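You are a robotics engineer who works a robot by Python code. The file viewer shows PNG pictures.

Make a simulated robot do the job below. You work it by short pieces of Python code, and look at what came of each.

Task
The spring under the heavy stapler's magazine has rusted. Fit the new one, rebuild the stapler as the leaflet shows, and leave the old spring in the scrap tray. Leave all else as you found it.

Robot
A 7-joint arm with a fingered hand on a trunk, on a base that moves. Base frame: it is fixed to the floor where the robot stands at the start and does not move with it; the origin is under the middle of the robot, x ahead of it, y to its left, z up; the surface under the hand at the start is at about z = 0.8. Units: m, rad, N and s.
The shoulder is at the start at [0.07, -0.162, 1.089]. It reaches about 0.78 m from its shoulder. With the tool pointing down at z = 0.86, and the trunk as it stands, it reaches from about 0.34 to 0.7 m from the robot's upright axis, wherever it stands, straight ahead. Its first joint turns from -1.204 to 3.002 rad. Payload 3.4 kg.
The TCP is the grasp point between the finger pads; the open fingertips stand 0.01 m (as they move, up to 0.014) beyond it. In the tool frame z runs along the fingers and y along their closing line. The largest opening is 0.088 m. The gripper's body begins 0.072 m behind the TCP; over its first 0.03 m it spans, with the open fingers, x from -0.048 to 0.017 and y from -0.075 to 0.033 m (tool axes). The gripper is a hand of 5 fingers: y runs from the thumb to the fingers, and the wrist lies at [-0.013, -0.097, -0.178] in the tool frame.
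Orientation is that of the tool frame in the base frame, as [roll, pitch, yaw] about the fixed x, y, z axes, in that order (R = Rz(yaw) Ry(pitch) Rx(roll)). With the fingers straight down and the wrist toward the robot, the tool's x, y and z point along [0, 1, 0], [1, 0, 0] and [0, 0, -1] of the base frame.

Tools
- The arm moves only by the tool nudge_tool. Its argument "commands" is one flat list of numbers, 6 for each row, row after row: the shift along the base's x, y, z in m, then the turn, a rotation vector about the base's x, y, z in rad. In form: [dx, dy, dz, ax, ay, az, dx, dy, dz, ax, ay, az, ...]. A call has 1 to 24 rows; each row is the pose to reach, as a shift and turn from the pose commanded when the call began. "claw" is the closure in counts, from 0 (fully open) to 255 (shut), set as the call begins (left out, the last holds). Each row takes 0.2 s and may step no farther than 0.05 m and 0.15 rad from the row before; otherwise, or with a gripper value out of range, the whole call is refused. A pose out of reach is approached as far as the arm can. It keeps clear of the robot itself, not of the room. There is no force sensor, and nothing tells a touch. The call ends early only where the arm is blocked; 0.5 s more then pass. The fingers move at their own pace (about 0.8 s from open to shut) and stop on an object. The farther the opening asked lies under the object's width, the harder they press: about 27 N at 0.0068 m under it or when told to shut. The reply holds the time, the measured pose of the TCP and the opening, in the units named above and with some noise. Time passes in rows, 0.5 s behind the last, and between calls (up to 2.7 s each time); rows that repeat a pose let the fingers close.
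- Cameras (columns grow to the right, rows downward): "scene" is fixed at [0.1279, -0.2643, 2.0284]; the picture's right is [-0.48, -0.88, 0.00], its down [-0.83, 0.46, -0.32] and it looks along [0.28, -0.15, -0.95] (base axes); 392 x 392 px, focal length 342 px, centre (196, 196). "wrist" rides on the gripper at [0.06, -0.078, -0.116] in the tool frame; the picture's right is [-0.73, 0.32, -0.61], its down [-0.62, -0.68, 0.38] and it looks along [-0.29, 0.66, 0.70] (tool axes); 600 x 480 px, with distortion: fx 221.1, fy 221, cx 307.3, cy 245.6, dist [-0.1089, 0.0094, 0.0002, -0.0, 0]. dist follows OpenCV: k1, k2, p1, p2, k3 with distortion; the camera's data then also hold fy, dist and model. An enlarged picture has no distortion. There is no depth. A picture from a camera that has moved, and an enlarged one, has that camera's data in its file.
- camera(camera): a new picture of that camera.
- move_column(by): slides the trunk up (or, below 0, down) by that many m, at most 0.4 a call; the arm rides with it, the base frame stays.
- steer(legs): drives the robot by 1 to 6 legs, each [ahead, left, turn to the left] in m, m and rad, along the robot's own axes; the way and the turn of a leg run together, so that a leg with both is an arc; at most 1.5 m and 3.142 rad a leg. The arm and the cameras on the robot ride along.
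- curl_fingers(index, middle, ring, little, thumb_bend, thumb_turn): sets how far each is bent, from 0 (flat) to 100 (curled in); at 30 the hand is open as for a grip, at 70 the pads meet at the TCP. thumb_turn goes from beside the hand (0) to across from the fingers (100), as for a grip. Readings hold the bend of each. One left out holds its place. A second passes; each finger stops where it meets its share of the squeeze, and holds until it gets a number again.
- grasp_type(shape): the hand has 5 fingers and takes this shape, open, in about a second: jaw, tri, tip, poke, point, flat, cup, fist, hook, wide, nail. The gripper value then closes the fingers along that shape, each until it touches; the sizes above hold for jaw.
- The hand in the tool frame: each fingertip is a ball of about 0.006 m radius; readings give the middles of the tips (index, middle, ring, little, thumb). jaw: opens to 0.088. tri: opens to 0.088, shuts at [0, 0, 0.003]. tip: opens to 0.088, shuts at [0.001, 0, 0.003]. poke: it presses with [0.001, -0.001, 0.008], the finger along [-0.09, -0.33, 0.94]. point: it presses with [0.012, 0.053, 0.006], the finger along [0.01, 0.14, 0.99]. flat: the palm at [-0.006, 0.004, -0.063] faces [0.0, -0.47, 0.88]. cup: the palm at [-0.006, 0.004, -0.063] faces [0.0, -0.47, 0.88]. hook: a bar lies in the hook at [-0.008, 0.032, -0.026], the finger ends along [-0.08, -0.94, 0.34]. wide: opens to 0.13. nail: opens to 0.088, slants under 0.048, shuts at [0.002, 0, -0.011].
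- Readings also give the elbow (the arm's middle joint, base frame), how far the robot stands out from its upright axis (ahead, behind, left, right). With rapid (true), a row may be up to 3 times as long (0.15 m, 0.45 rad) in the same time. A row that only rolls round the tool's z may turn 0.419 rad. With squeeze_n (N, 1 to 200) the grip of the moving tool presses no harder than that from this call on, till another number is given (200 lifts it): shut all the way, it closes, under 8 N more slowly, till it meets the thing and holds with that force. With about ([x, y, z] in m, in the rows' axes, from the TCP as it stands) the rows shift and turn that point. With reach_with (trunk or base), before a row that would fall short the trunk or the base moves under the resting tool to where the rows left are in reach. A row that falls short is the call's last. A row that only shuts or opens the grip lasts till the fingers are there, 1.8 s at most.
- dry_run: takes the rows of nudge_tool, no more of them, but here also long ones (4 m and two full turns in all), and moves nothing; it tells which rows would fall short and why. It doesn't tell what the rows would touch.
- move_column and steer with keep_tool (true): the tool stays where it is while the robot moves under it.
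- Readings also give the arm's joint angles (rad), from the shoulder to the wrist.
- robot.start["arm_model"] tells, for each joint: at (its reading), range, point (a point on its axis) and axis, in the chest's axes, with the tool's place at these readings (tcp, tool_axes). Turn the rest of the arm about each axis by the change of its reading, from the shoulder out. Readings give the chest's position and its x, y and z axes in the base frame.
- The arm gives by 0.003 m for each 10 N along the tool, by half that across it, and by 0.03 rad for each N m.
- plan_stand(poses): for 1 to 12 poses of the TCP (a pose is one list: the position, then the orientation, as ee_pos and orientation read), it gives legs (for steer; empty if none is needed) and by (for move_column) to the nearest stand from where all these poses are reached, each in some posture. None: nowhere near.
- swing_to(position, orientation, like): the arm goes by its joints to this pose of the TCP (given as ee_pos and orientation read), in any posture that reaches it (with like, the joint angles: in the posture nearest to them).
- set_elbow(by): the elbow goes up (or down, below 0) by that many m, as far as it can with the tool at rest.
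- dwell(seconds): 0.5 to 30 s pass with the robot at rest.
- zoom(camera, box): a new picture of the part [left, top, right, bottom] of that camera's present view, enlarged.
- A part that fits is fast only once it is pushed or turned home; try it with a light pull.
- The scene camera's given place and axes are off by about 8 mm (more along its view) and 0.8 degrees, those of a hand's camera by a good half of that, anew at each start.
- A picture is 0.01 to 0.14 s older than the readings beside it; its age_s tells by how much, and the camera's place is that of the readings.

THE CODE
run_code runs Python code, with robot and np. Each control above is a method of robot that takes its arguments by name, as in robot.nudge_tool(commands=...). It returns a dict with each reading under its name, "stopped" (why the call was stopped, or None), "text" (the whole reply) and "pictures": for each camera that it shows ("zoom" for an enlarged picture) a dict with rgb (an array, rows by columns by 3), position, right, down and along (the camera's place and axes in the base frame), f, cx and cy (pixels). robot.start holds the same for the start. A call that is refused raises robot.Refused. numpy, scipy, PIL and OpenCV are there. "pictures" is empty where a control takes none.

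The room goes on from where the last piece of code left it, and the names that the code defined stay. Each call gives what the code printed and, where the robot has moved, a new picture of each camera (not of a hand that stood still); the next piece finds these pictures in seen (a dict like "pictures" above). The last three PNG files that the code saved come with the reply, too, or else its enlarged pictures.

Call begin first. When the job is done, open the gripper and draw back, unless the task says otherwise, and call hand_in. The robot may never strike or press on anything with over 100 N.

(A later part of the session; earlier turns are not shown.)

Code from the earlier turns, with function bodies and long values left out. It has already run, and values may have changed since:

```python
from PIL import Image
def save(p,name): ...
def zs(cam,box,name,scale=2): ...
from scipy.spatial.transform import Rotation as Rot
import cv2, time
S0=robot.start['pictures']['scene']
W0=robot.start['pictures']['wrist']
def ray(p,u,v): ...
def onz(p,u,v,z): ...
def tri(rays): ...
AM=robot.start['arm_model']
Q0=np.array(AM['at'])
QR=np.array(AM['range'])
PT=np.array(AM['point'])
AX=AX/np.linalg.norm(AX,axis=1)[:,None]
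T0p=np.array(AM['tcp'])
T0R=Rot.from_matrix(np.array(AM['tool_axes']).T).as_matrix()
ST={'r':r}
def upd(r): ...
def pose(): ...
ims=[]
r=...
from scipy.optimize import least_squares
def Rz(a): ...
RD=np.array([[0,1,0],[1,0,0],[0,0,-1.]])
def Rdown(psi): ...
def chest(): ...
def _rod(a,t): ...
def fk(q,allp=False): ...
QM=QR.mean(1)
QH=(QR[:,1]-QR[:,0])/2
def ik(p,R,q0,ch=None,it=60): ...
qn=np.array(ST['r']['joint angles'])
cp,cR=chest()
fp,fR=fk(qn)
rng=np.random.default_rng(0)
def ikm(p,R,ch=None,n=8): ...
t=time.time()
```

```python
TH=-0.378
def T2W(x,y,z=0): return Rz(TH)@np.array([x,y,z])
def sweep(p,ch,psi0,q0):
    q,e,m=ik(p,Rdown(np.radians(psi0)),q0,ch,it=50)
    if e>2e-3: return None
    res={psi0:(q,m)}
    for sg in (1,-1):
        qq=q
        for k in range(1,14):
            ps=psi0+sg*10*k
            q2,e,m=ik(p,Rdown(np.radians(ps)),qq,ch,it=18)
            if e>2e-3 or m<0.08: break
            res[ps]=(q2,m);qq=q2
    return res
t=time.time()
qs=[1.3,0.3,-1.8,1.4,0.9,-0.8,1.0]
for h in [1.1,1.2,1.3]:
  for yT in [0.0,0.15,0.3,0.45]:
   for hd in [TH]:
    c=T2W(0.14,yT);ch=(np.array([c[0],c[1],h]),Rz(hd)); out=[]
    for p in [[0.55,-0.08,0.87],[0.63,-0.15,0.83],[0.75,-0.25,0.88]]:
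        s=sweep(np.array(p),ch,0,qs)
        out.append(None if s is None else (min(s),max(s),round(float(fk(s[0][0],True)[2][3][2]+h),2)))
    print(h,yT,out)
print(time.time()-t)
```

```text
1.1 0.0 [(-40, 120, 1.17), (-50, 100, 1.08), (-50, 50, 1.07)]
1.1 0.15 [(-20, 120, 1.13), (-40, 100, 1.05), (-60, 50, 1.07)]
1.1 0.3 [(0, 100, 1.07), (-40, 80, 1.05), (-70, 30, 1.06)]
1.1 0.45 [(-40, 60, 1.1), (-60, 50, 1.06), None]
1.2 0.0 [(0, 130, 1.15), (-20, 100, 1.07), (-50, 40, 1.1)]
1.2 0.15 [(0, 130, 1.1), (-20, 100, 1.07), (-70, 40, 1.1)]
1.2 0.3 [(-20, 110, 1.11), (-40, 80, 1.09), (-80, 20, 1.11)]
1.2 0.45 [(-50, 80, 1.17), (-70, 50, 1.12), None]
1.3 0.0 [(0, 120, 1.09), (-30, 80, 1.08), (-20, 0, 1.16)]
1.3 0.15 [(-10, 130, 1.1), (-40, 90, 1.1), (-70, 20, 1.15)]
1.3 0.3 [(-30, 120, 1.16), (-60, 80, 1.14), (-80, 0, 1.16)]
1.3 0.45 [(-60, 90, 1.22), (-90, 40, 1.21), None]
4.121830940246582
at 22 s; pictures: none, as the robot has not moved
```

```python
def base(): return np.array(ST['r']['robot x, y, heading'])
def drive(xT,yT,hd=TH,keep=False):
    b=base(); c=T2W(xT,yT)[:2]; d=Rz(-b[2])[:2,:2]@(c-b[:2]); legs=[]
    if np.linalg.norm(d)>0.004: legs.append([float(d[0]),float(d[1]),0.])
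    if abs(hd-b[2])>0.01: legs.append([0.,0.,float(hd-b[2])])
    if legs:
        r=upd(robot.steer(legs=legs,keep_tool=True) if keep else robot.steer(legs=legs))
    b=base(); print('base',b,'T',(Rz(-TH)@np.r_[b[:2],0])[:2])
upd(robot.grasp_type(shape='tip'))
upd(robot.move_column(by=0.08))
drive(0.13,0.15)
print(ST['r']['text'])
```

```text
base [ 0.1818  0.0939 -0.377 ] T [0.1343 0.1544]
time_s: 27.5
ee_pos: [0.3886, -0.4128, 1.2076]
orientation: [3.14, -0.001, 1.196]
grip_width: 0.0828
shape: tip
bend: [31.0, 93.0, 95.0, 96.0, 33.0, 98.0]
fingertips: [[0.0001, 0.0496, 0.0017], [-0.0087, -0.0027, -0.0396], [-0.0217, -0.0047, -0.0474], [-0.0308, -0.006, -0.052], [0.0003, -0.0508, 0.0005]]
joint angles: [0.262, 2.564, -0.421, 1.854, -0.483, 0.733, 2.876]
elbow: [0.08, -0.2352, 1.4175]
trunk travel left (down, up): [-0.655, 0.285]
robot x, y, heading: [0.1818, 0.0939, -0.377]
stands out: [0.437, 0.261, 0.261, 0.451]
chest position: [0.1789, 0.0921, 1.1681]
chest axes: [[0.9304, -0.3666, -0.0001], [0.3666, 0.9304, 0.002], [-0.0006, -0.0019, 1.0]]
at 27 s; pictures: scene, wrist
```

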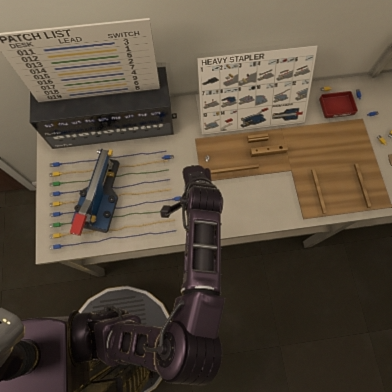

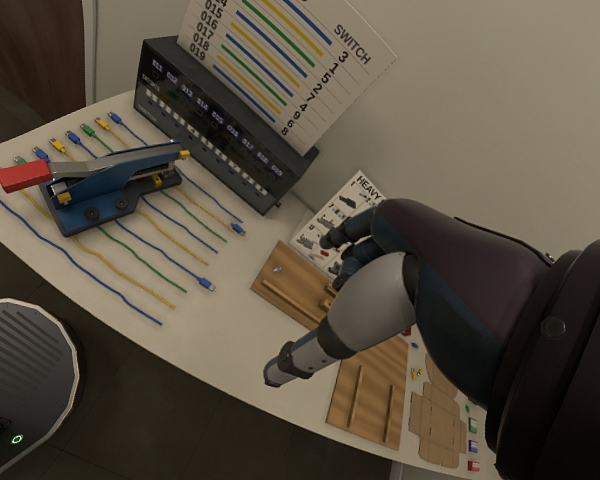

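```python
def eul(R): return [float(a) for a in Rot.from_matrix(R).as_euler('xyz')]
def jq(): return np.array(ST['r']['joint angles'])
p=np.array([0.56,-0.26,1.06]);R=Rdown(0)
for q0 in ([1.3,0.3,-1.8,1.4,0.9,-0.8,1.0],[1.3,0.3,-1.8,1.4,-2.2,0.8,-2.0]):
    q,e,m=ik(p,R,q0); print(q,e,m,fk(q,True)[2][3])
q,e,m=ik(p,R,[1.3,0.3,-1.8,1.4,0.9,-0.8,1.0])
r=upd(robot.swing_to(position=p.tolist(),orientation=eul(R),like=q.tolist())); print(r['text'])
```

```text
[ 1.8371  1.1334 -1.6403  2.0647  1.3893 -1.127   0.6265] 2.237726045655905e-16 0.28669691420587706 [ 0.2219 -0.4271  0.0402]
[ 1.8982  1.1307 -1.7162  2.0646 -1.7416  1.0969 -2.5094] 3.284083995358298e-16 0.3167704105210283 [ 0.2203 -0.4268  0.0475]
time_s: 31.1
ee_pos: [0.5605, -0.2614, 1.0599]
orientation: [-3.14, 0.0, 1.571]
grip_width: 0.0828
shape: tip
bend: [31.0, 93.0, 95.0, 96.0, 33.0, 98.0]
fingertips: [[0.0001, 0.0496, 0.0017], [-0.0087, -0.0027, -0.0396], [-0.0217, -0.0047, -0.0474], [-0.0308, -0.006, -0.052], [0.0003, -0.0508, 0.0005]]
joint angles: [1.473, 1.124, -1.3, 2.089, 1.258, -1.215, 0.621]
elbow: [0.2378, -0.3891, 1.1893]
trunk travel left (down, up): [-0.655, 0.285]
robot x, y, heading: [0.1817, 0.0939, -0.377]
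stands out: [0.539, 0.261, 0.261, 0.499]
chest position: [0.1788, 0.0909, 1.197]
chest axes: [[0.9305, -0.3662, -0.0006], [0.3662, 0.9305, 0.002], [-0.0002, -0.0021, 1.0]]
at 31 s; pictures: scene, wrist
```

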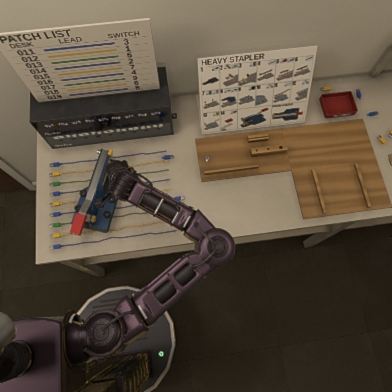

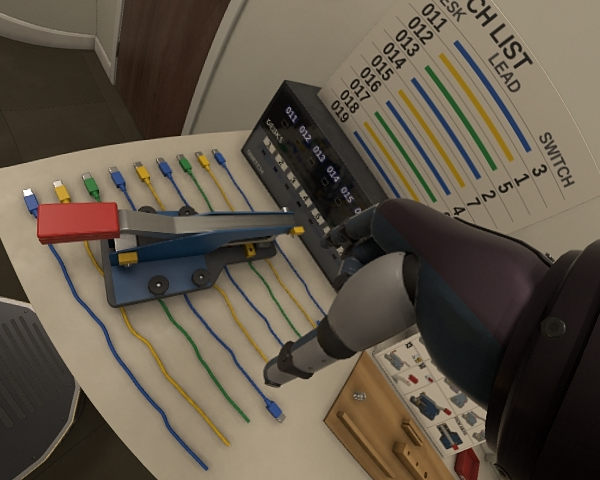

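```python
CMD=[None,None]
def sync(): CMD[0],CMD[1]=pose()
sync()
def rv(R): return Rot.from_matrix(R).as_rotvec()
def path(wps,v=0.04,w=0.12,hold=0,claw=None,sq=None,**kw):
    """wps: list of (p,R) in world"""
    P=[];p0,R0=CMD
    for p,R in wps:
        p=p0 if p is None else np.array(p,float); R=R0 if R is None else R
        d=rv(R@R0.T); n=int(max(1,np.ceil(np.linalg.norm(p-p0)/v-1e-6),np.ceil(np.linalg.norm(d)/w-1e-6)))
        for k in range(1,n+1): P.append((p0+(p-p0)*k/n,Rot.from_rotvec(d*k/n).as_matrix()@R0))
        p0,R0=p,R
    P+= [P[-1]]*hold
    if claw is not None: kw['claw']=claw
    if sq is not None: kw['squeeze_n']=sq
    while P:
        ch,P=P[:24],P[24:]
        rows=[]
        for p,R in ch: rows+=list(p-CMD[0])+list(rv(R@CMD[1].T))
        r=upd(robot.nudge_tool(commands=[float(x) for x in rows],**kw)); kw.pop('claw',None)
        CMD[0],CMD[1]=ch[-1]
        if r.get('stopped') or 'short' in r['text']:
            print('!!',r['text']); sync(); return False
    return True
def mv(p=None,R=None,**kw): return path([(p,R)],**kw)
def err():
    p,R=pose(); return p-CMD[0],rv(R@CMD[1].T)
VIEWS=[]
def snap(cam='wrist',box=None):
    r=robot.camera(camera=cam) if box is None else robot.zoom(camera=cam,box=[float(b) for b in box])
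    p=dict(r['pictures'][cam if box is None else 'zoom']); p['cam']=cam; p['ee']=pose(); p['box']=box; VIEWS.append(p); p['id']=len(VIEWS)-1; return p
CAL=[]
for (x,y,z,ps,tilt) in [(0.56,-0.26,1.06,0,(0,0,0)),(0.60,-0.24,1.02,-0.5,(0,0,0)),(0.60,-0.18,1.04,0.5,(0,0,0)),(0.64,-0.2,1.03,0.9,(0,0,0)),(0.62,-0.12,1.05,0.1,(0,0.35,0))]:
    ok=mv([x,y,z],Rot.from_rotvec(tilt).as_matrix()@Rdown(ps),hold=2); upd(robot.dwell(seconds=0.5)); print(ok,err(),jq(),ST['r']['chest position'])
    CAL.append(snap(box=[40,40,400,328]))
    if not ok: break
Image.fromarray(np.vstack([np.hstack([c['rgb'] for c in CAL[:2]]),np.hstack([c['rgb'] for c in CAL[-2:]])])).save('a.png')
```

```text
True (array([ 0.0006,  0.0025, -0.0013]), array([-0.    ,  0.0016,  0.0002])) [ 1.473  1.124 -1.299  2.096  1.257 -1.218  0.628] [0.1788, 0.091, 1.197]
True (array([ 0.0014,  0.0017, -0.0001]), array([-0.0031, -0.0035, -0.0008])) [ 1.538  0.883 -1.529  2.063  0.929 -1.433  1.34 ] [0.1791, 0.0911, 1.197]
True (array([-0.0003,  0.0012,  0.0002]), array([ 0.0027, -0.0049,  0.0002])) [ 1.531  0.916 -1.447  1.957  1.466 -1.025  0.188] [0.1791, 0.0911, 1.197]
True (array([-0.0001,  0.0023,  0.0015]), array([ 0.0086, -0.003 ,  0.0032])) [ 1.463  0.768 -1.368  1.543  1.827 -1.133 -0.569] [0.1808, 0.0911, 1.199]
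True (array([0.0005, 0.0004, 0.0006]), array([-0.0013,  0.0001,  0.0002])) [ 1.857  0.532 -1.785  1.738  1.627 -1.218  0.74 ] [0.1797, 0.0913, 1.1973]
at 42 s; pictures: scene, wrist, a.png
```

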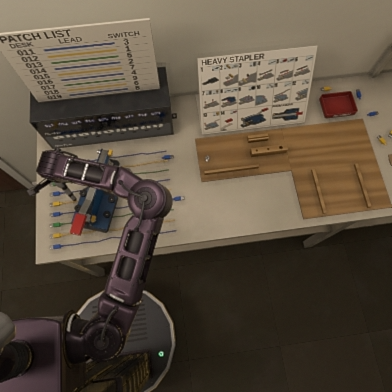

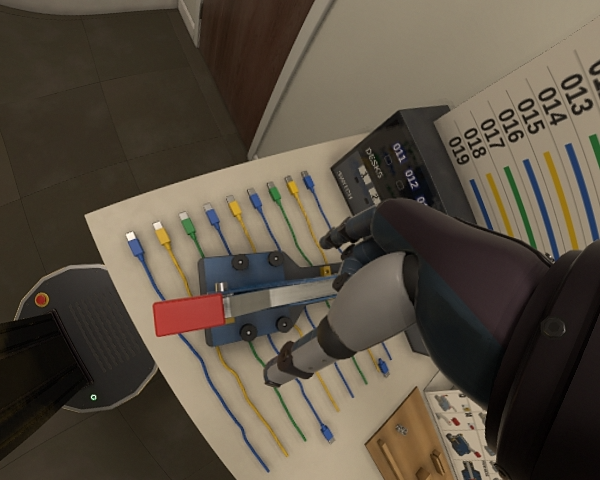

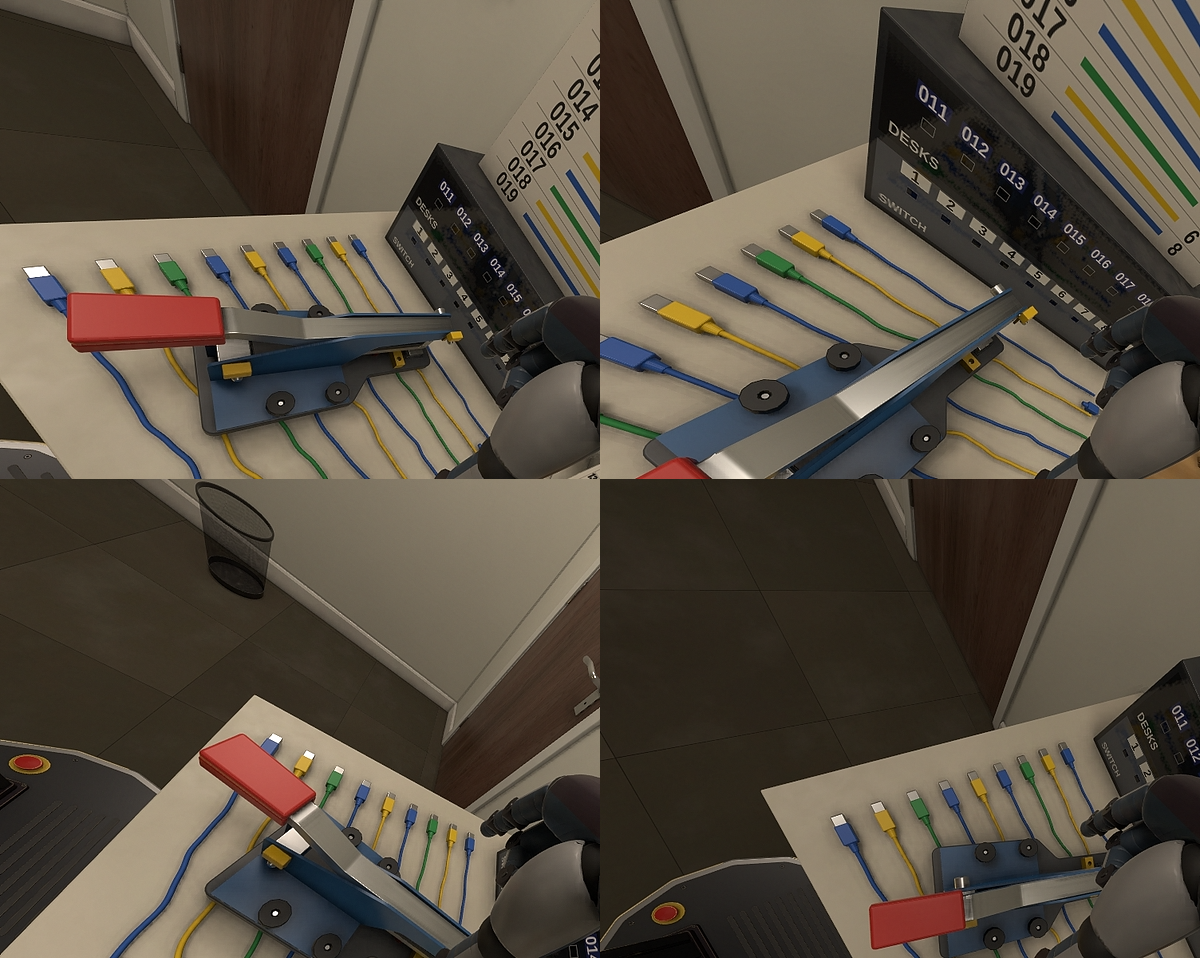

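```python
c=CAL
studs={'RR':tri([ray(c[0],281,403),ray(c[3],275,434),ray(c[4],394,459)]),'RF':tri([ray(c[0],338,392),ray(c[1],326,438),ray(c[3],328,467),ray(c[4],437,453)]),
'LR':tri([ray(c[1],165,396),ray(c[4],385,373)]),'LF':tri([ray(c[1],244,356),ray(c[4],428,368)])}
print(studs)
DEL={'wrist':np.zeros(6),'scene':np.zeros(6)}
def campose(p,d=None):
    d=DEL[p['cam']] if d is None else d
    R=np.array([p['right'],p['down'],p['along']]).T; U,_,Vt=np.linalg.svd(R);R=U@Vt
    return np.array(p['position'])+R@d[:3],R@cv2.Rodrigues(np.array(d[3:6],float))[0]
def proj(p,X,d=None):
    o,R=campose(p,d); Y=(np.atleast_2d(X)-o)@R; x=Y[:,0]/Y[:,2];y=Y[:,1]/Y[:,2]
    if p.get('dist') is not None:
        k1,k2,p1,p2,k3=p['dist']; r2=x*x+y*y; s=1+k1*r2+k2*r2*r2
        x,y=x*s+2*p1*x*y+p2*(r2+2*x*x),y*s+p1*(r2+2*y*y)+2*p2*x*y
    uv=np.c_[p['f']*x+p['cx'],p.get('fy',p['f'])*y+p['cy']]
    return uv[0] if np.ndim(X)==1 else uv
def ray(p,u,v):
    if p.get('dist') is not None:
        K=np.array([[p['f'],0,p['cx']],[0,p.get('fy',p['f']),p['cy']],[0,0,1]])
        x,y=cv2.undistortPointsIter(np.array([[[u,v]]],float),K,np.array(p['dist'],float),None,None,(3,100,1e-9))[0,0]
    else: x,y=(u-p['cx'])/p['f'],(v-p['cy'])/p['f']
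    o,R=campose(p); d=R@np.array([x,y,1]); return o,d/np.linalg.norm(d)
S0['cam']='scene';W0['cam']='wrist'
def zat(X,half=50,cam='wrist',full=None):
    full=full or snap(cam); u,v=proj(full,np.array(X,float)); H,W=full['rgb'].shape[:2]; hh=half*H/W
    u=np.clip(u,half,W-half);v=np.clip(v,hh,H-hh)
    return snap(cam,[u-half,v-hh,u+half,v+hh])
SP={k:v[0] for k,v in studs.items()}
ctr=np.mean(list(SP.values()),0)
CV=[]
def calview():
    full=snap(); uv=proj(full,np.array(list(SP.values()))); lo=np.maximum(uv.min(0)-15,0);hi=np.minimum(uv.max(0)+15,[600,480])
    cc=(lo+hi)/2; half=max((hi-lo)[0]/2,(hi-lo)[1]/2*1.25,50); cc=np.clip(cc,[half,half*.8],[600-half,480-half*.8])
    z=snap('wrist',[cc[0]-half,cc[1]-half*.8,cc[0]+half,cc[1]+half*.8]); CV.append((full,z)); return z
calview()
for (x,y,z,ps,tilt) in [(0.60,-0.16,1.0,0.1,(0,0.35,0)),(0.66,-0.16,1.0,0.7,(0,0,0)),(0.64,-0.10,1.02,1.3,(0,0,0)),(0.60,-0.10,1.05,0.9,(-0.3,0.3,0)),(0.60,-0.22,1.02,0.0,(0,0,0)),(0.60,-0.22,1.0,-0.4,(0,0.3,0)),(0.56,-0.24,1.02,-0.7,(0,0.4,0)),(0.56,-0.24,0.98,0.2,(0,0.2,0)),(0.60,-0.20,1.12,0.2,(0,0.5,0))]:
    ok=mv([x,y,z],Rot.from_rotvec(tilt).as_matrix()@Rdown(ps),hold=2); upd(robot.dwell(seconds=0.5)); print(ok,err(),jq())
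    calview()
    if not ok: break
def grid(ims,nc,name,s=1):
    h=max(i.shape[0] for i in ims);w=max(i.shape[1] for i in ims);nr=(len(ims)+nc-1)//nc
    G=np.zeros((nr*h,nc*w,3),np.uint8)
    for k,i in enumerate(ims): G[k//nc*h:k//nc*h+i.shape[0],k%nc*w:k%nc*w+i.shape[1]]=i
    if s!=1: G=cv2.resize(G,None,fx=s,fy=s,interpolation=cv2.INTER_CUBIC if s>1 else cv2.INTER_AREA)
    Image.fromarray(G).save(name)
ims=[]
for f,z in CV:
    im=z['rgb'].copy()
    for uv in proj(z,np.array(list(SP.values()))): cv2.circle(im,tuple(int(a) for a in uv),4,(255,0,0),1)
    ims.append(im)
grid(ims,4,'a.png',0.8)
```

```text
{'RR': (array([ 0.5683, -0.1708,  0.8349]), [0.002, 0.0016, 0.0009]), 'RF': (array([ 0.6085, -0.2078,  0.8455]), [0.0019, 0.004, 0.004, 0.0029]), 'LR': (array([ 0.637 , -0.0882,  0.8468]), [0.0021, 0.0021]), 'LF': (array([ 0.6801, -0.1253,  0.8461]), [0.0022, 0.0022])}
True (array([0.0027, 0.0009, 0.    ]), array([-0.0013,  0.0001,  0.0002])) [ 1.766  0.658 -1.834  1.806  1.522 -1.143  0.702]
True (array([0.002 , 0.0008, 0.0011]), array([-0.0013, -0.0032, -0.0008])) [ 1.609  0.698 -1.684  1.627  1.71  -0.841 -0.197]
True (array([-0.0008,  0.0007,  0.0014]), array([ 0.0021, -0.0058,  0.0032])) [ 1.545  0.56  -1.515  1.52   2.    -1.133 -0.813]
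True (array([-0.0012,  0.0013,  0.0009]), array([ 0.001 , -0.0022,  0.0002])) [ 1.873  0.456 -1.815  1.669  1.904 -1.222 -0.113]
True (array([-0.0002,  0.0017, -0.0003]), array([ 0.003 , -0.0036,  0.0012])) [ 1.866  0.93  -1.948  2.046  1.154 -0.908  0.92 ]
True (array([ 0.0002, -0.0002, -0.0003]), array([ 0.0031, -0.0012,  0.0041])) [ 1.88   0.682 -1.99   1.847  1.347 -1.246  1.194]
True (array([ 0.0009, -0.0008, -0.0004]), array([-0.0014,  0.0021,  0.0028])) [ 2.101  0.602 -2.239  1.887  1.511 -1.325  1.436]
True (array([-0.0007,  0.0023,  0.0004]), array([-0.0025, -0.    ,  0.0031])) [ 1.923  0.949 -2.129  1.951  1.501 -0.822  0.45 ]
True (array([-0.0015,  0.0026,  0.0015]), array([ 0.0021, -0.0026,  0.0009])) [ 2.14   0.576 -2.058  1.496  2.114 -1.297  0.222]
at 62 s; pictures: scene, wrist, a.png
```

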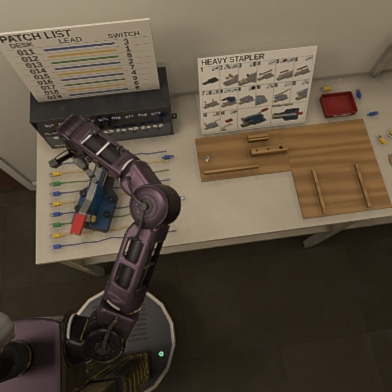

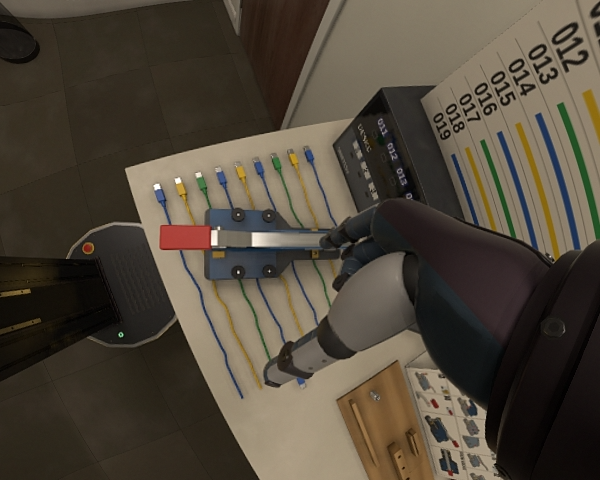

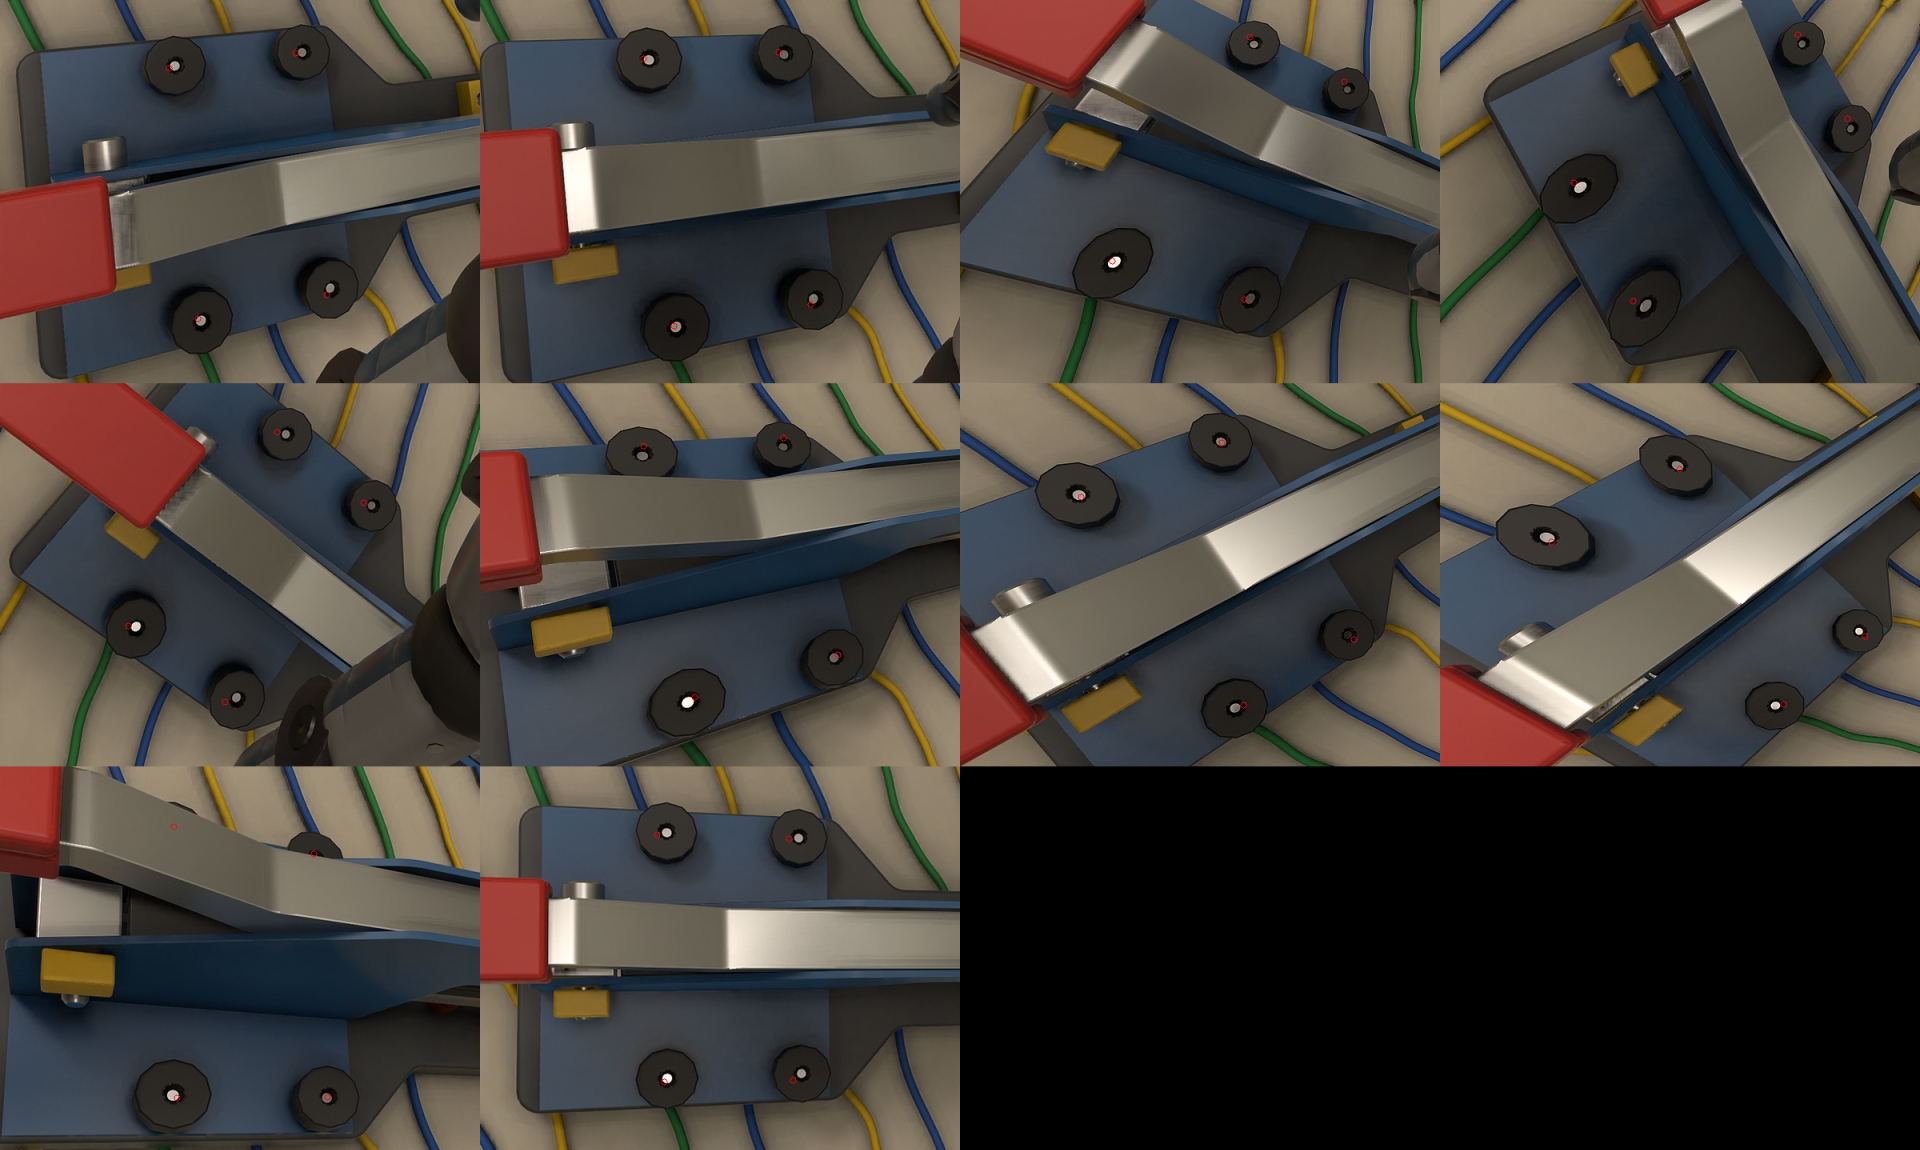

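```python
pk={0:dict(LR=(175,66),LF=(302,52),RR=(201,320),RF=(330,288)),1:dict(LR=(649,59),LF=(784,54),RR=(676,327),RF=(813,298)),2:dict(LR=(1254,44),LF=(1347,89),RR=(1115,262),RF=(1250,298)),3:dict(LR=(1802,44),LF=(1850,128),RR=(1580,187),RF=(1645,306)),4:dict(LR=(286,434),LF=(372,504),RR=(136,626),RF=(236,697)),5:dict(LR=(642,455),LF=(783,447),RR=(688,702),RF=(834,657)),6:dict(LR=(1079,495),LF=(1221,441),RR=(1235,708),RF=(1348,635)),7:dict(LR=(1547,537),LF=(1677,465),RR=(1775,705),RF=(1859,631)),8:dict(RR=(173,1095),RF=(327,1097)),9:dict(LR=(666,832),LF=(798,838),RR=(667,1078),RF=(801,1073))}
print([z['rgb'].shape for f,z in CV])
def blob(im,u,v,r=10):
    g=im.astype(float).mean(2);u0,v0=int(round(u)),int(round(v));w=g[v0-r:v0+r+1,u0-r:u0+r+1];c=np.median(w[r-2:r+3,r-2:r+3])
    m=(w>(c+w.min())/2).astype(np.uint8);n,l=cv2.connectedComponents(m,connectivity=4);m=l==l[r,r];yy,xx=np.nonzero(m)
    return np.array([u0-r+xx.mean(),v0-r+yy.mean()]),m.sum()
OBS=[]
for k,d in pk.items():
    z=CV[k][1]
    for n,(u,v) in d.items():
        u=u/0.8-k%4*600;v=v/0.8-k//4*479
        b,a=blob(z['rgb'],u,v)
        if np.linalg.norm(b-[u,v])>2.5 or a>260: print('manual',k,n,b-[u,v],a); b=np.array([u,v])
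        OBS.append((z,n,b))
names=['RR','RF','LR','LF']
def res(x):
    out=[]
    for z,n,b in OBS:
        X=x[6+3*names.index(n):][:3]; dist=np.linalg.norm(X-z['position'])
        out+=list((proj(z,X,x[:6])-b)/z['f']*dist*1000)
    return np.r_[out,x[:3]/0.005*0.3,x[3:6]/0.008*0.3]
s=least_squares(res,np.r_[np.zeros(6),np.concatenate([SP[n] for n in names])],x_scale=0.001)
print(s.x[:6],s.x[6:].reshape(4,3),np.sqrt(np.mean(s.fun[:-6]**2)));print(s.fun[:-6].reshape(-1,2).T.round(1))
print(np.sqrt(np.diag(np.linalg.inv(s.jac.T@s.jac)))*0.3)
```

```text
[(479, 600, 3), (479, 600, 3), (479, 600, 3), (479, 600, 3), (479, 600, 3), (479, 600, 3), (479, 600, 3), (479, 600, 3), (479, 600, 3), (479, 600, 3)]
manual 5 LF [-0.7412  4.2324] 227
[-0.004  -0.0014  0.0067  0.0012 -0.0014  0.0009] [[ 0.5698 -0.167   0.8321]
 [ 0.6133 -0.2053  0.8327]
 [ 0.6414 -0.0861  0.8322]
 [ 0.6849 -0.1245  0.8325]] 0.5668504317112337
[[-0.8 -0.9 -0.7 -0.8 -0.2 -0.1 -0.3 -0.2 -0.3 -0.1 -0.7 -0.2 -0.1 -0.1 -0.2 -0.3  0.1  0.2  0.3  0.3  0.5  0.4  0.4  0.5  1.1  0.9  0.9  0.6 -0.8 -0.6 -0.9
  -0.8  1.5  1.   0.5  0.3  0.1  0.1]
 [-0.1 -0.2 -0.4 -0.4 -0.5 -0.5 -0.4 -0.4  0.3  0.3  0.8  0.8  0.3  0.4 -0.3 -0.2 -0.4 -0.4 -0.7 -0.5 -0.9 -1.1 -0.9 -0.8  0.3  0.3  0.1  0.2  0.4  0.5  0.5
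   0.5  0.  -0.1  0.8  0.8  0.6  0.7]]
[0.0005 0.0004 0.0002 0.001  0.0009 0.001  0.0001 0.0001 0.0006 0.0002 0.0002 0.0006 0.0002 0.0002 0.0007 0.0003 0.0002 0.0007]
at 62 s; pictures: none, as the robot has not moved
```

```python
DEL['wrist']=s.x[:6].copy()
SPW=s.x[6:].reshape(4,3); SO=SPW.mean(0); dd=(SPW[1]-SPW[0]+SPW[3]-SPW[2]); ee=(SPW[2]-SPW[0]+SPW[3]-SPW[1])
SH=(np.arctan2(dd[1],dd[0])*0.3+(np.arctan2(ee[1],ee[0])-np.pi/2)*0.7); SO[2]=0.8; print(SO,SH,np.linalg.norm(dd)/2,np.linalg.norm(ee)/2)
def S(x,y,z): return SO+Rz(SH)@np.array([x,y,z])/1000.
def iS(p): return (Rz(-SH)@(np.array(p)-SO))*1000
def RS(deg,tx=0,ty=0):
    "tool down, y at deg from stapler x; then tilts about stapler x, y (deg)"
    return Rz(SH)@Rot.from_rotvec(np.radians([tx,ty,0])).as_matrix()@Rdown(np.radians(deg))
def ortho(p,ax,val,r1,r2,ppm=6,F=S,step=10,lines=True):
    """ax: 'z' (x right,y up), 'y' (x right,z up), 'x' (y right, z up); mm"""
    a=np.arange(r1[0],r1[1],1/ppm);b=np.arange(r2[1],r2[0],-1/ppm);A,B=np.meshgrid(a,b);V=np.full_like(A,val)
    P={'z':(A,B,V),'y':(A,V,B),'x':(V,A,B)}[ax]; o=F(0,0,0);E=np.array([F(1,0,0)-o,F(0,1,0)-o,F(0,0,1)-o])
    X=o+np.stack([q.ravel() for q in P],1)@E; uv=proj(p,X).reshape(A.shape+(2,)).astype(np.float32)
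    im=cv2.remap(p['rgb'],uv[...,0],uv[...,1],cv2.INTER_CUBIC); im=(255*(im/255.)**0.7).astype(np.uint8)
    ov=im.copy()
    for t in range(int(np.ceil(r1[0]/step))*step,int(r1[1]),step):
        u=int(round((t-r1[0])*ppm)); cv2.line(ov,(u,0),(u,im.shape[0] if lines else 8),(0,255,255),1)
    for t in range(int(np.ceil(r2[0]/step))*step,int(r2[1]),step):
        v=int(round((r2[1]-t)*ppm)); cv2.line(ov,(0,v),(im.shape[1] if lines else 8,v),(0,255,255),1)
    im=cv2.addWeighted(im,0.72,ov,0.28,0)
    for t in range(int(np.ceil(r1[0]/step))*step,int(r1[1]),step): cv2.putText(im,str(t),(int((t-r1[0])*ppm)+2,12),0,0.4,(255,255,0),1)
    for t in range(int(np.ceil(r2[0]/step))*step,int(r2[1]),step): cv2.putText(im,str(t),(2,int((r2[1]-t)*ppm)-2),0,0.4,(255,255,0),1)
    return im
def zfit(pts,cam='wrist',pad=8,full=None):
    full=full or snap(cam);H,W=full['rgb'].shape[:2];asp=H/W
    uv=proj(full,np.array(pts)); lo=uv.min(0)-pad;hi=uv.max(0)+pad;cc=(lo+hi)/2
    half=min(max((hi-lo)[0]/2,(hi-lo)[1]/2/asp,W/12),W/2); cc=np.clip(cc,[half,half*asp],[W-half,H-half*asp])
    return snap(cam,[cc[0]-half,cc[1]-half*asp,cc[0]+half,cc[1]+half*asp])
def rest(t=0.5): upd(robot.dwell(seconds=t))
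def tell():
    p,R=pose(); print('S',iS(p).round(1),'err',(Rz(-SH)@err()[0]*1000).round(1),np.degrees(Rz(-SH)@err()[1]).round(2),'grip',ST['r']['grip_width'],'q',jq())
top=zfit([S(-130,0,120),S(180,0,100),S(-90,70,0),S(-90,-70,0)])
mv(S(130,-130,220),RS(70),hold=1); mv(S(130,-110,120),RS(70),hold=2); rest(); tell()
f1=snap(); v1=zfit([S(50,0,0),S(180,0,0),S(50,0,100),S(180,0,100)],full=f1); v2=zfit([S(-90,0,0),S(50,0,0),S(-130,0,120),S(50,0,100)],full=f1)
grid([v1['rgb'],v2['rgb']],2,'a.png',1.5)
Image.fromarray(ortho(top,'z',14,(-130,200),(-80,80),4)).save('b.png')
```

```text
[ 0.6274 -0.1457  0.8   ] -0.7241723759422655 0.05798910270619793 0.10804328761109676
S [ 126.3 -108.8  120.6] err [-3.7  1.2  0.6] [-0.12  0.1  -0.19] grip 0.0828 q [ 1.588  0.819 -1.958  1.307  2.084 -0.649 -0.653]
at 66 s; pictures: scene, wrist, a.png, b.png
```

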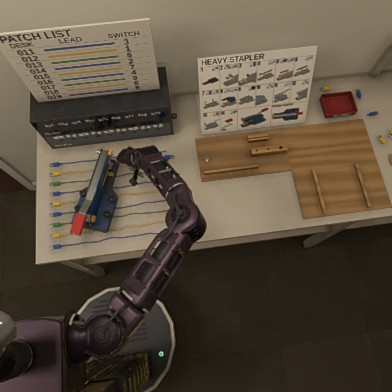

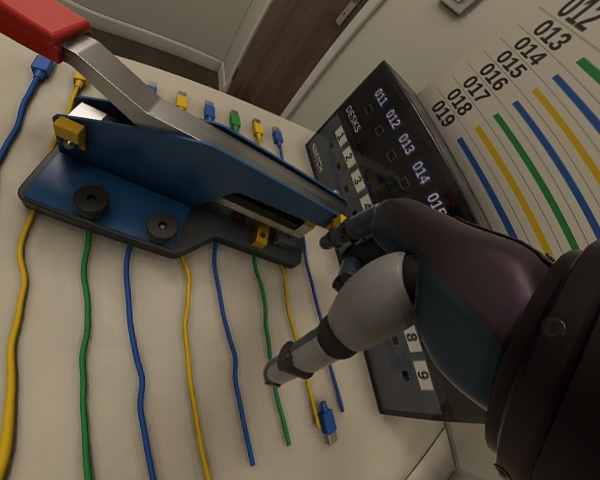

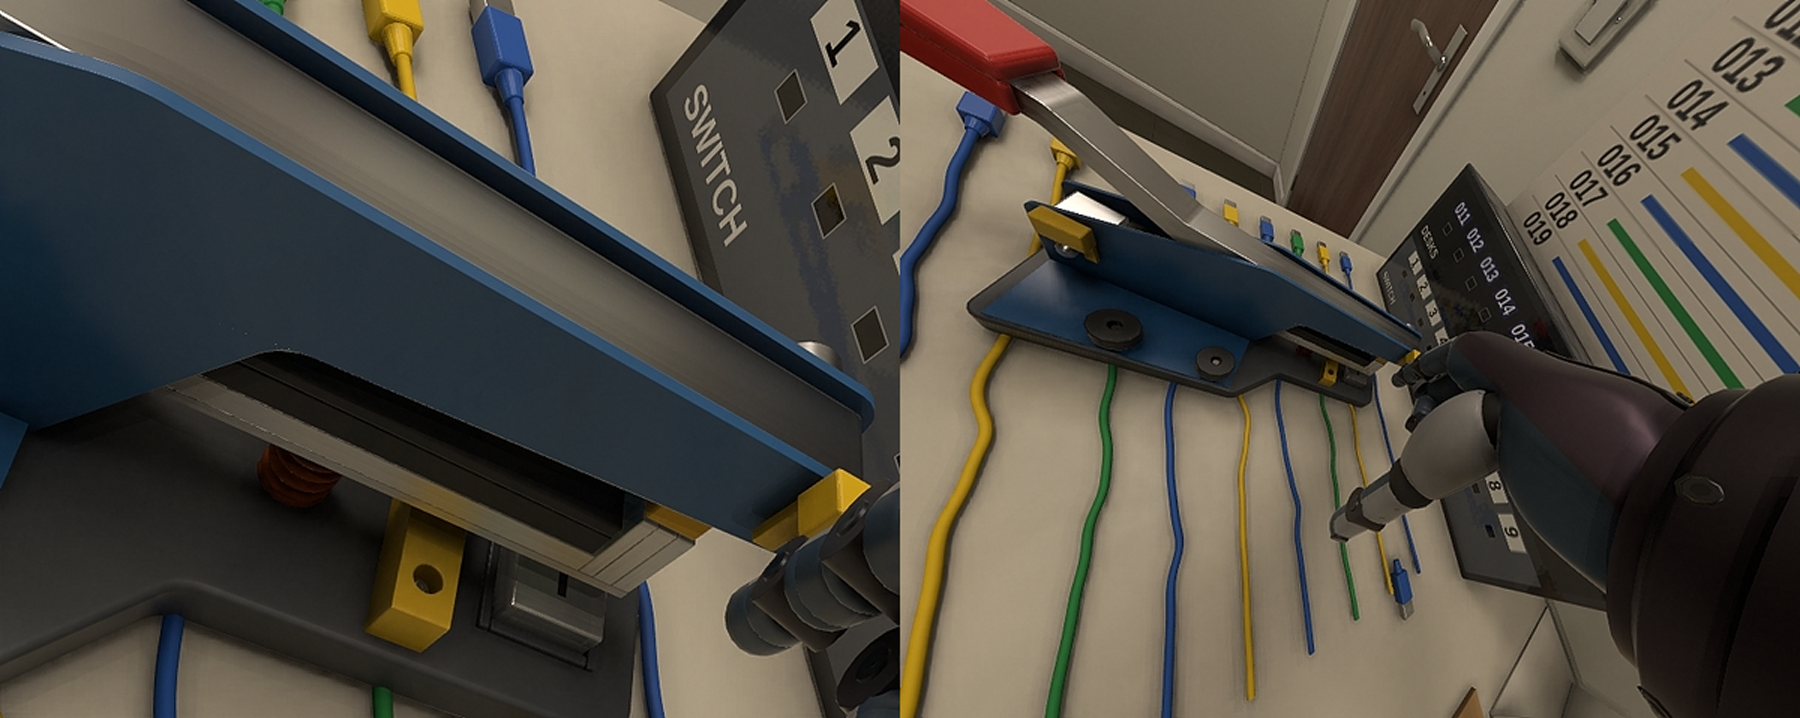

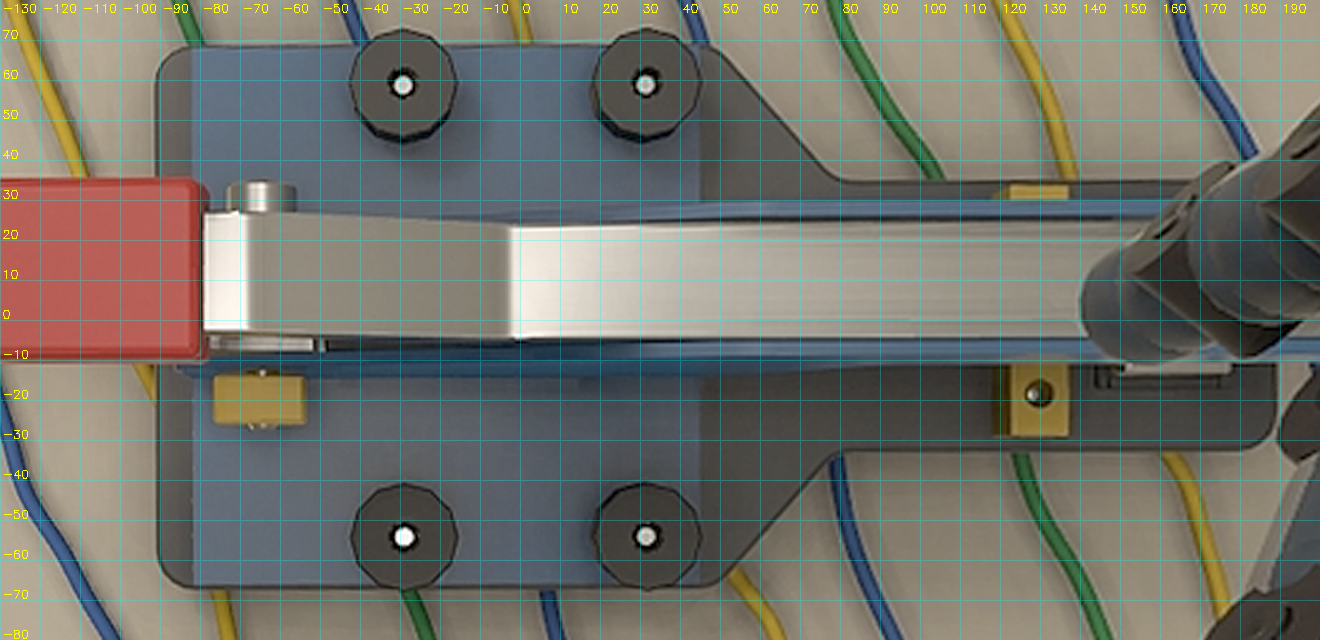

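```python
def chk(wps,v=0.03,w=0.15):
    q=jq();p0,R0=CMD;mm=9;lo=9
    for p,R in wps:
        p=p0 if p is None else np.array(p,float);R=R0 if R is None else R
        d=rv(R@R0.T); n=int(max(1,np.ceil(np.linalg.norm(p-p0)/v),np.ceil(np.linalg.norm(d)/w)))
        for k in range(1,n+1):
            q,e,m=ik(p0+(p-p0)*k/n,Rot.from_rotvec(d*k/n).as_matrix()@R0,q,it=14); mm=min(mm,m if e<2e-3 else -e)
            cp,cR=chest(); pts=fk(q,True)[2]@cR.T+cp; lo=min(lo,pts[3:,2].min())
        p0,R0=p,R
    return round(float(mm),3),round(float(lo),3),q.round(2)
def dry(wps):
    rows=[]
    for p,R in wps: rows+=list((CMD[0] if p is None else p)-CMD[0])+list(rv((CMD[1] if R is None else R)@CMD[1].T))
    return robot.dry_run(commands=[float(x) for x in rows])['text'].split('\n')[0]
w=[(S(130,-130,100),RS(60,30))]; print(chk(w),dry(w))
w2=[(S(30,-130,100),RS(70,30))]; print(chk(w+w2),dry(w+w2))
if chk(w+w2)[0]>0.05:
    path(w,hold=2);rest();tell(); f2=snap(); v3=zfit([S(50,0,0),S(190,0,0),S(50,0,100),S(190,0,100)],full=f2);v3b=zfit([S(-90,-60,0),S(190,0,0),S(-130,0,130),S(190,0,100)],full=f2)
    path(w2,hold=2);rest();tell(); f3=snap(); v4=zfit([S(-90,-60,0),S(50,-60,0),S(-130,0,130),S(50,0,100)],full=f3)
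    Image.fromarray(ortho(v3,'y',-14,(40,200),(-10,110),7)).save('a.png')
    Image.fromarray(ortho(v4,'y',-14,(-150,60),(-10,150),6)).save('b.png')
```

```text
(0.647, 0.985, array([ 0.8 ,  0.9 , -0.92,  1.21,  2.22, -0.72, -1.  ])) every row is in reach
(0.647, 0.984, array([ 0.36,  1.  , -0.54,  1.66,  2.  , -0.71, -0.94])) every row is in reach
S [ 130.2 -129.1  100.3] err [0.2 0.9 0.3] [ 0.03 -0.06 -0.  ] grip 0.0828 q [ 1.014  0.962 -1.323  1.213  2.581 -0.604 -1.194]
S [  30.7 -129.6   99.8] err [ 0.7  0.4 -0.2] [ 0.35 -0.1  -0.07] grip 0.0828 q [ 0.742  1.154 -1.14   1.66   2.478 -0.485 -1.251]
at 69 s; pictures: scene, wrist, a.png, b.png
```

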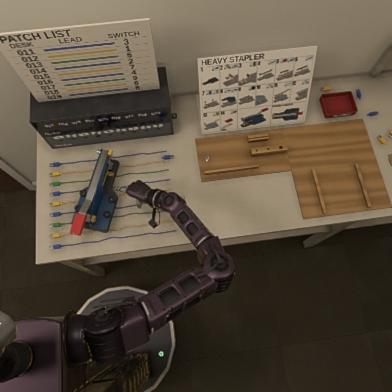

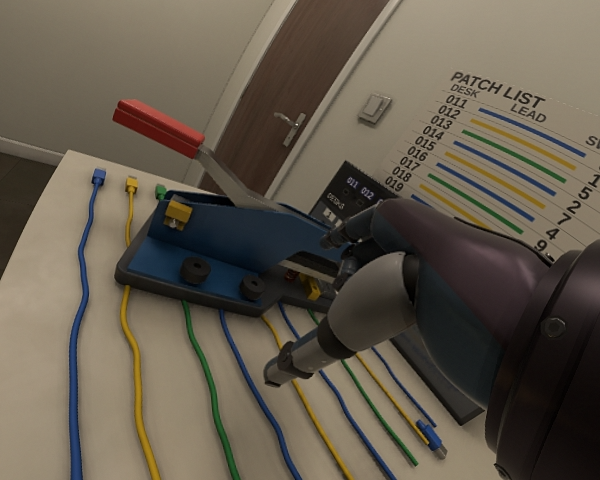

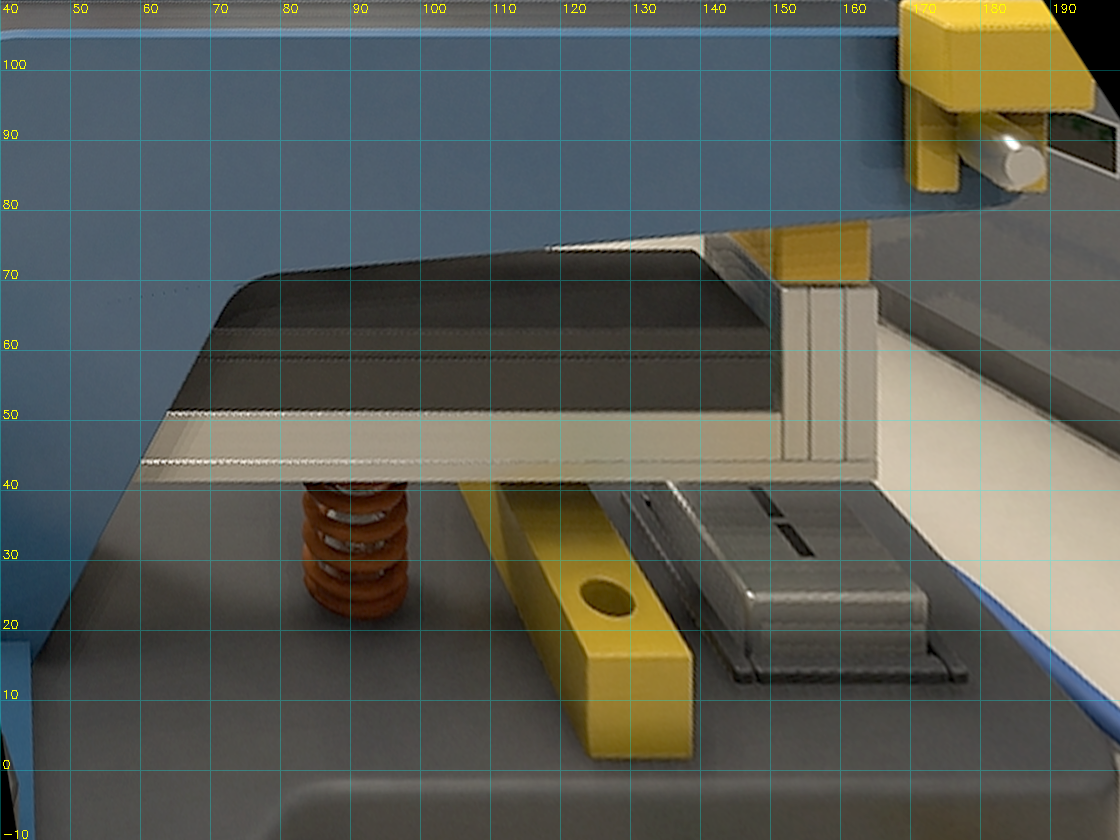

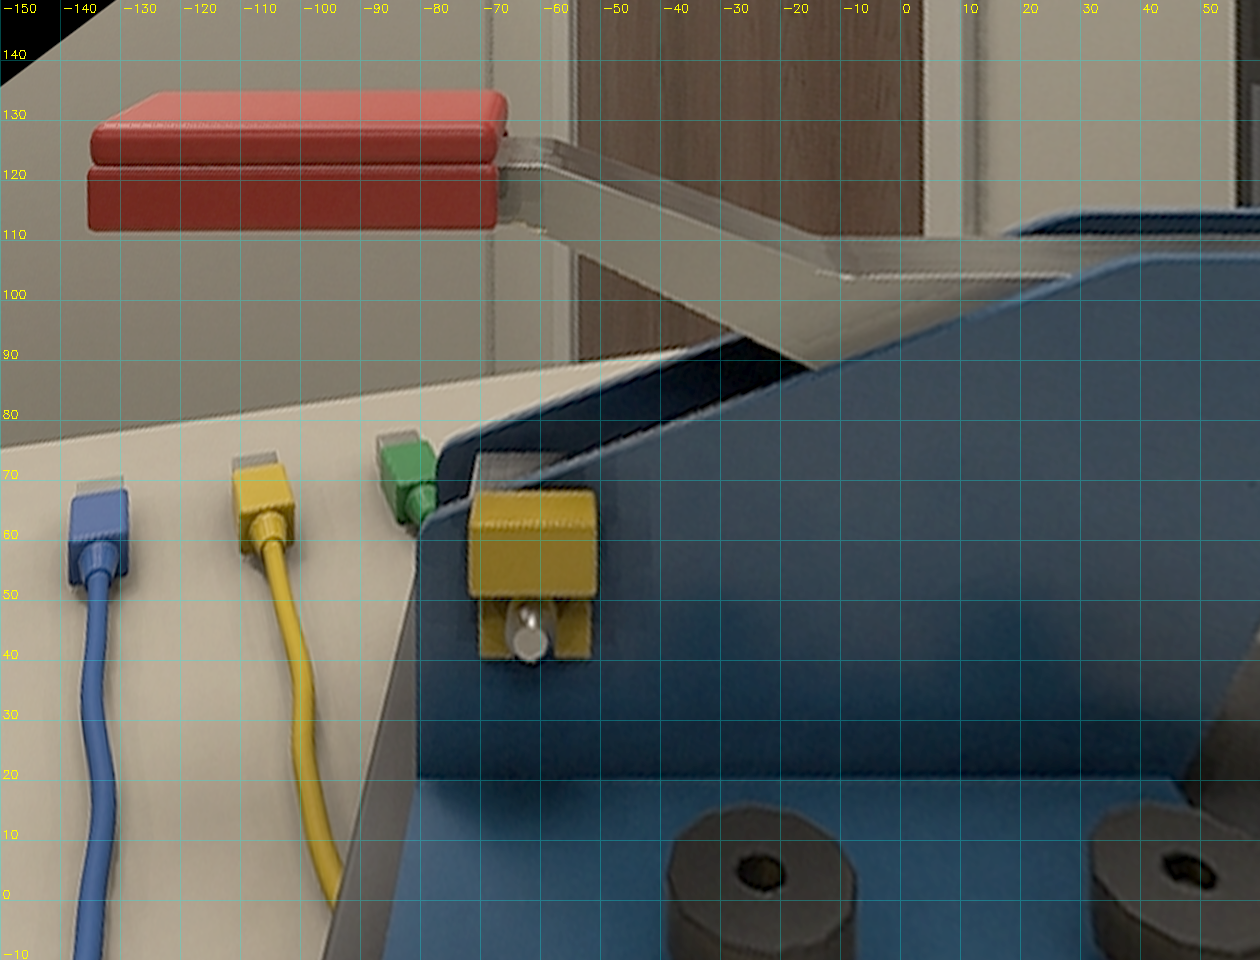

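```python
mv(S(30,-160,250),RS(60,20),claw=180)
def faceR(p,axis,zdir):
    d=S0['position']-p;d/=np.linalg.norm(d); z=np.array(zdir,float);z-=d*(z@d);z/=np.linalg.norm(z)
    if axis=='x': x=d;y=np.cross(z,x)
    if axis=='-x': x=-d;y=np.cross(z,x)
    if axis=='y': y=d;x=np.cross(y,z)
    if axis=='-y': y=-d;x=np.cross(y,z)
    return np.array([x,y,z]).T
p=np.array([0.55,-0.2,1.25])
for ax in ['x','-x','y','-y']:
  for a in (-0.8,0,0.8,1.5):
    R=faceR(p,ax,[np.cos(a),np.sin(a),0]); print(ax,a,chk([(p,R)]))
```

```text
x -0.8 (-0.067, 0.899, array([ 0.6 , -0.4 , -0.42,  2.07, -1.79, -1.41,  2.39]))
x 0 (-0.051, 0.92, array([ 0.39,  0.08, -0.41,  2.51,  2.34,  1.23, -0.86]))
x 0.8 (0.18, 1.033, array([ 0.48,  1.2 , -0.53,  2.33,  2.06,  0.41,  0.68]))
x 1.5 (0.361, 1.006, array([ 0.61,  0.62,  0.01,  1.8 ,  2.28, -1.02,  0.37]))
-x -0.8 (-0.094, 1.052, array([ 0.83,  0.79, -0.85,  2.51, -0.53, -1.34, -0.26]))
-x 0 (0.084, 1.158, array([ 0.88,  1.38, -0.92,  2.29, -2.1 , -0.43,  1.79]))
-x 0.8 (-0.052, 0.995, array([ 0.96,  0.81, -0.41,  1.52,  2.71, -1.41, -3.  ]))
-x 1.5 (-0.601, 1.026, array([ 1.39,  0.68, -0.73,  0.25,  2.79, -1.41, -3.  ]))
y -0.8 (-0.062, 0.911, array([ 0.4 ,  0.03, -0.55,  2.21, -1.85, -1.03,  1.39]))
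y 0 (0.134, 1.036, array([ 0.61,  0.9 , -0.88,  2.25,  1.44,  1.09, -0.82]))
y 0.8 (0.079, 0.942, array([ 0.58,  0.08,  0.33,  1.72,  2.43, -1.24, -1.35]))
y 1.5 (-0.134, 1.018, array([ 0.96,  0.38, -0.2 ,  1.11,  2.86, -1.41, -1.4 ]))
-y -0.8 (0.01, 1.175, array([ 2.72,  0.38, -2.3 ,  2.48,  1.06, -1.4 , -0.39]))
-y 0 (-0.08, 1.17, array([ 1.84,  1.3 , -1.55,  2.51,  0.5 , -1.01, -1.66]))
-y 0.8 (0.398, 1.164, array([ 1.06,  1.34, -0.71,  2.12,  2.21, -0.69,  2.28]))
-y 1.5 (0.053, 1.171, array([ 1.64,  1.09, -1.26,  1.59,  2.55, -1.35,  1.58]))
at 71 s; pictures: scene, wrist
```

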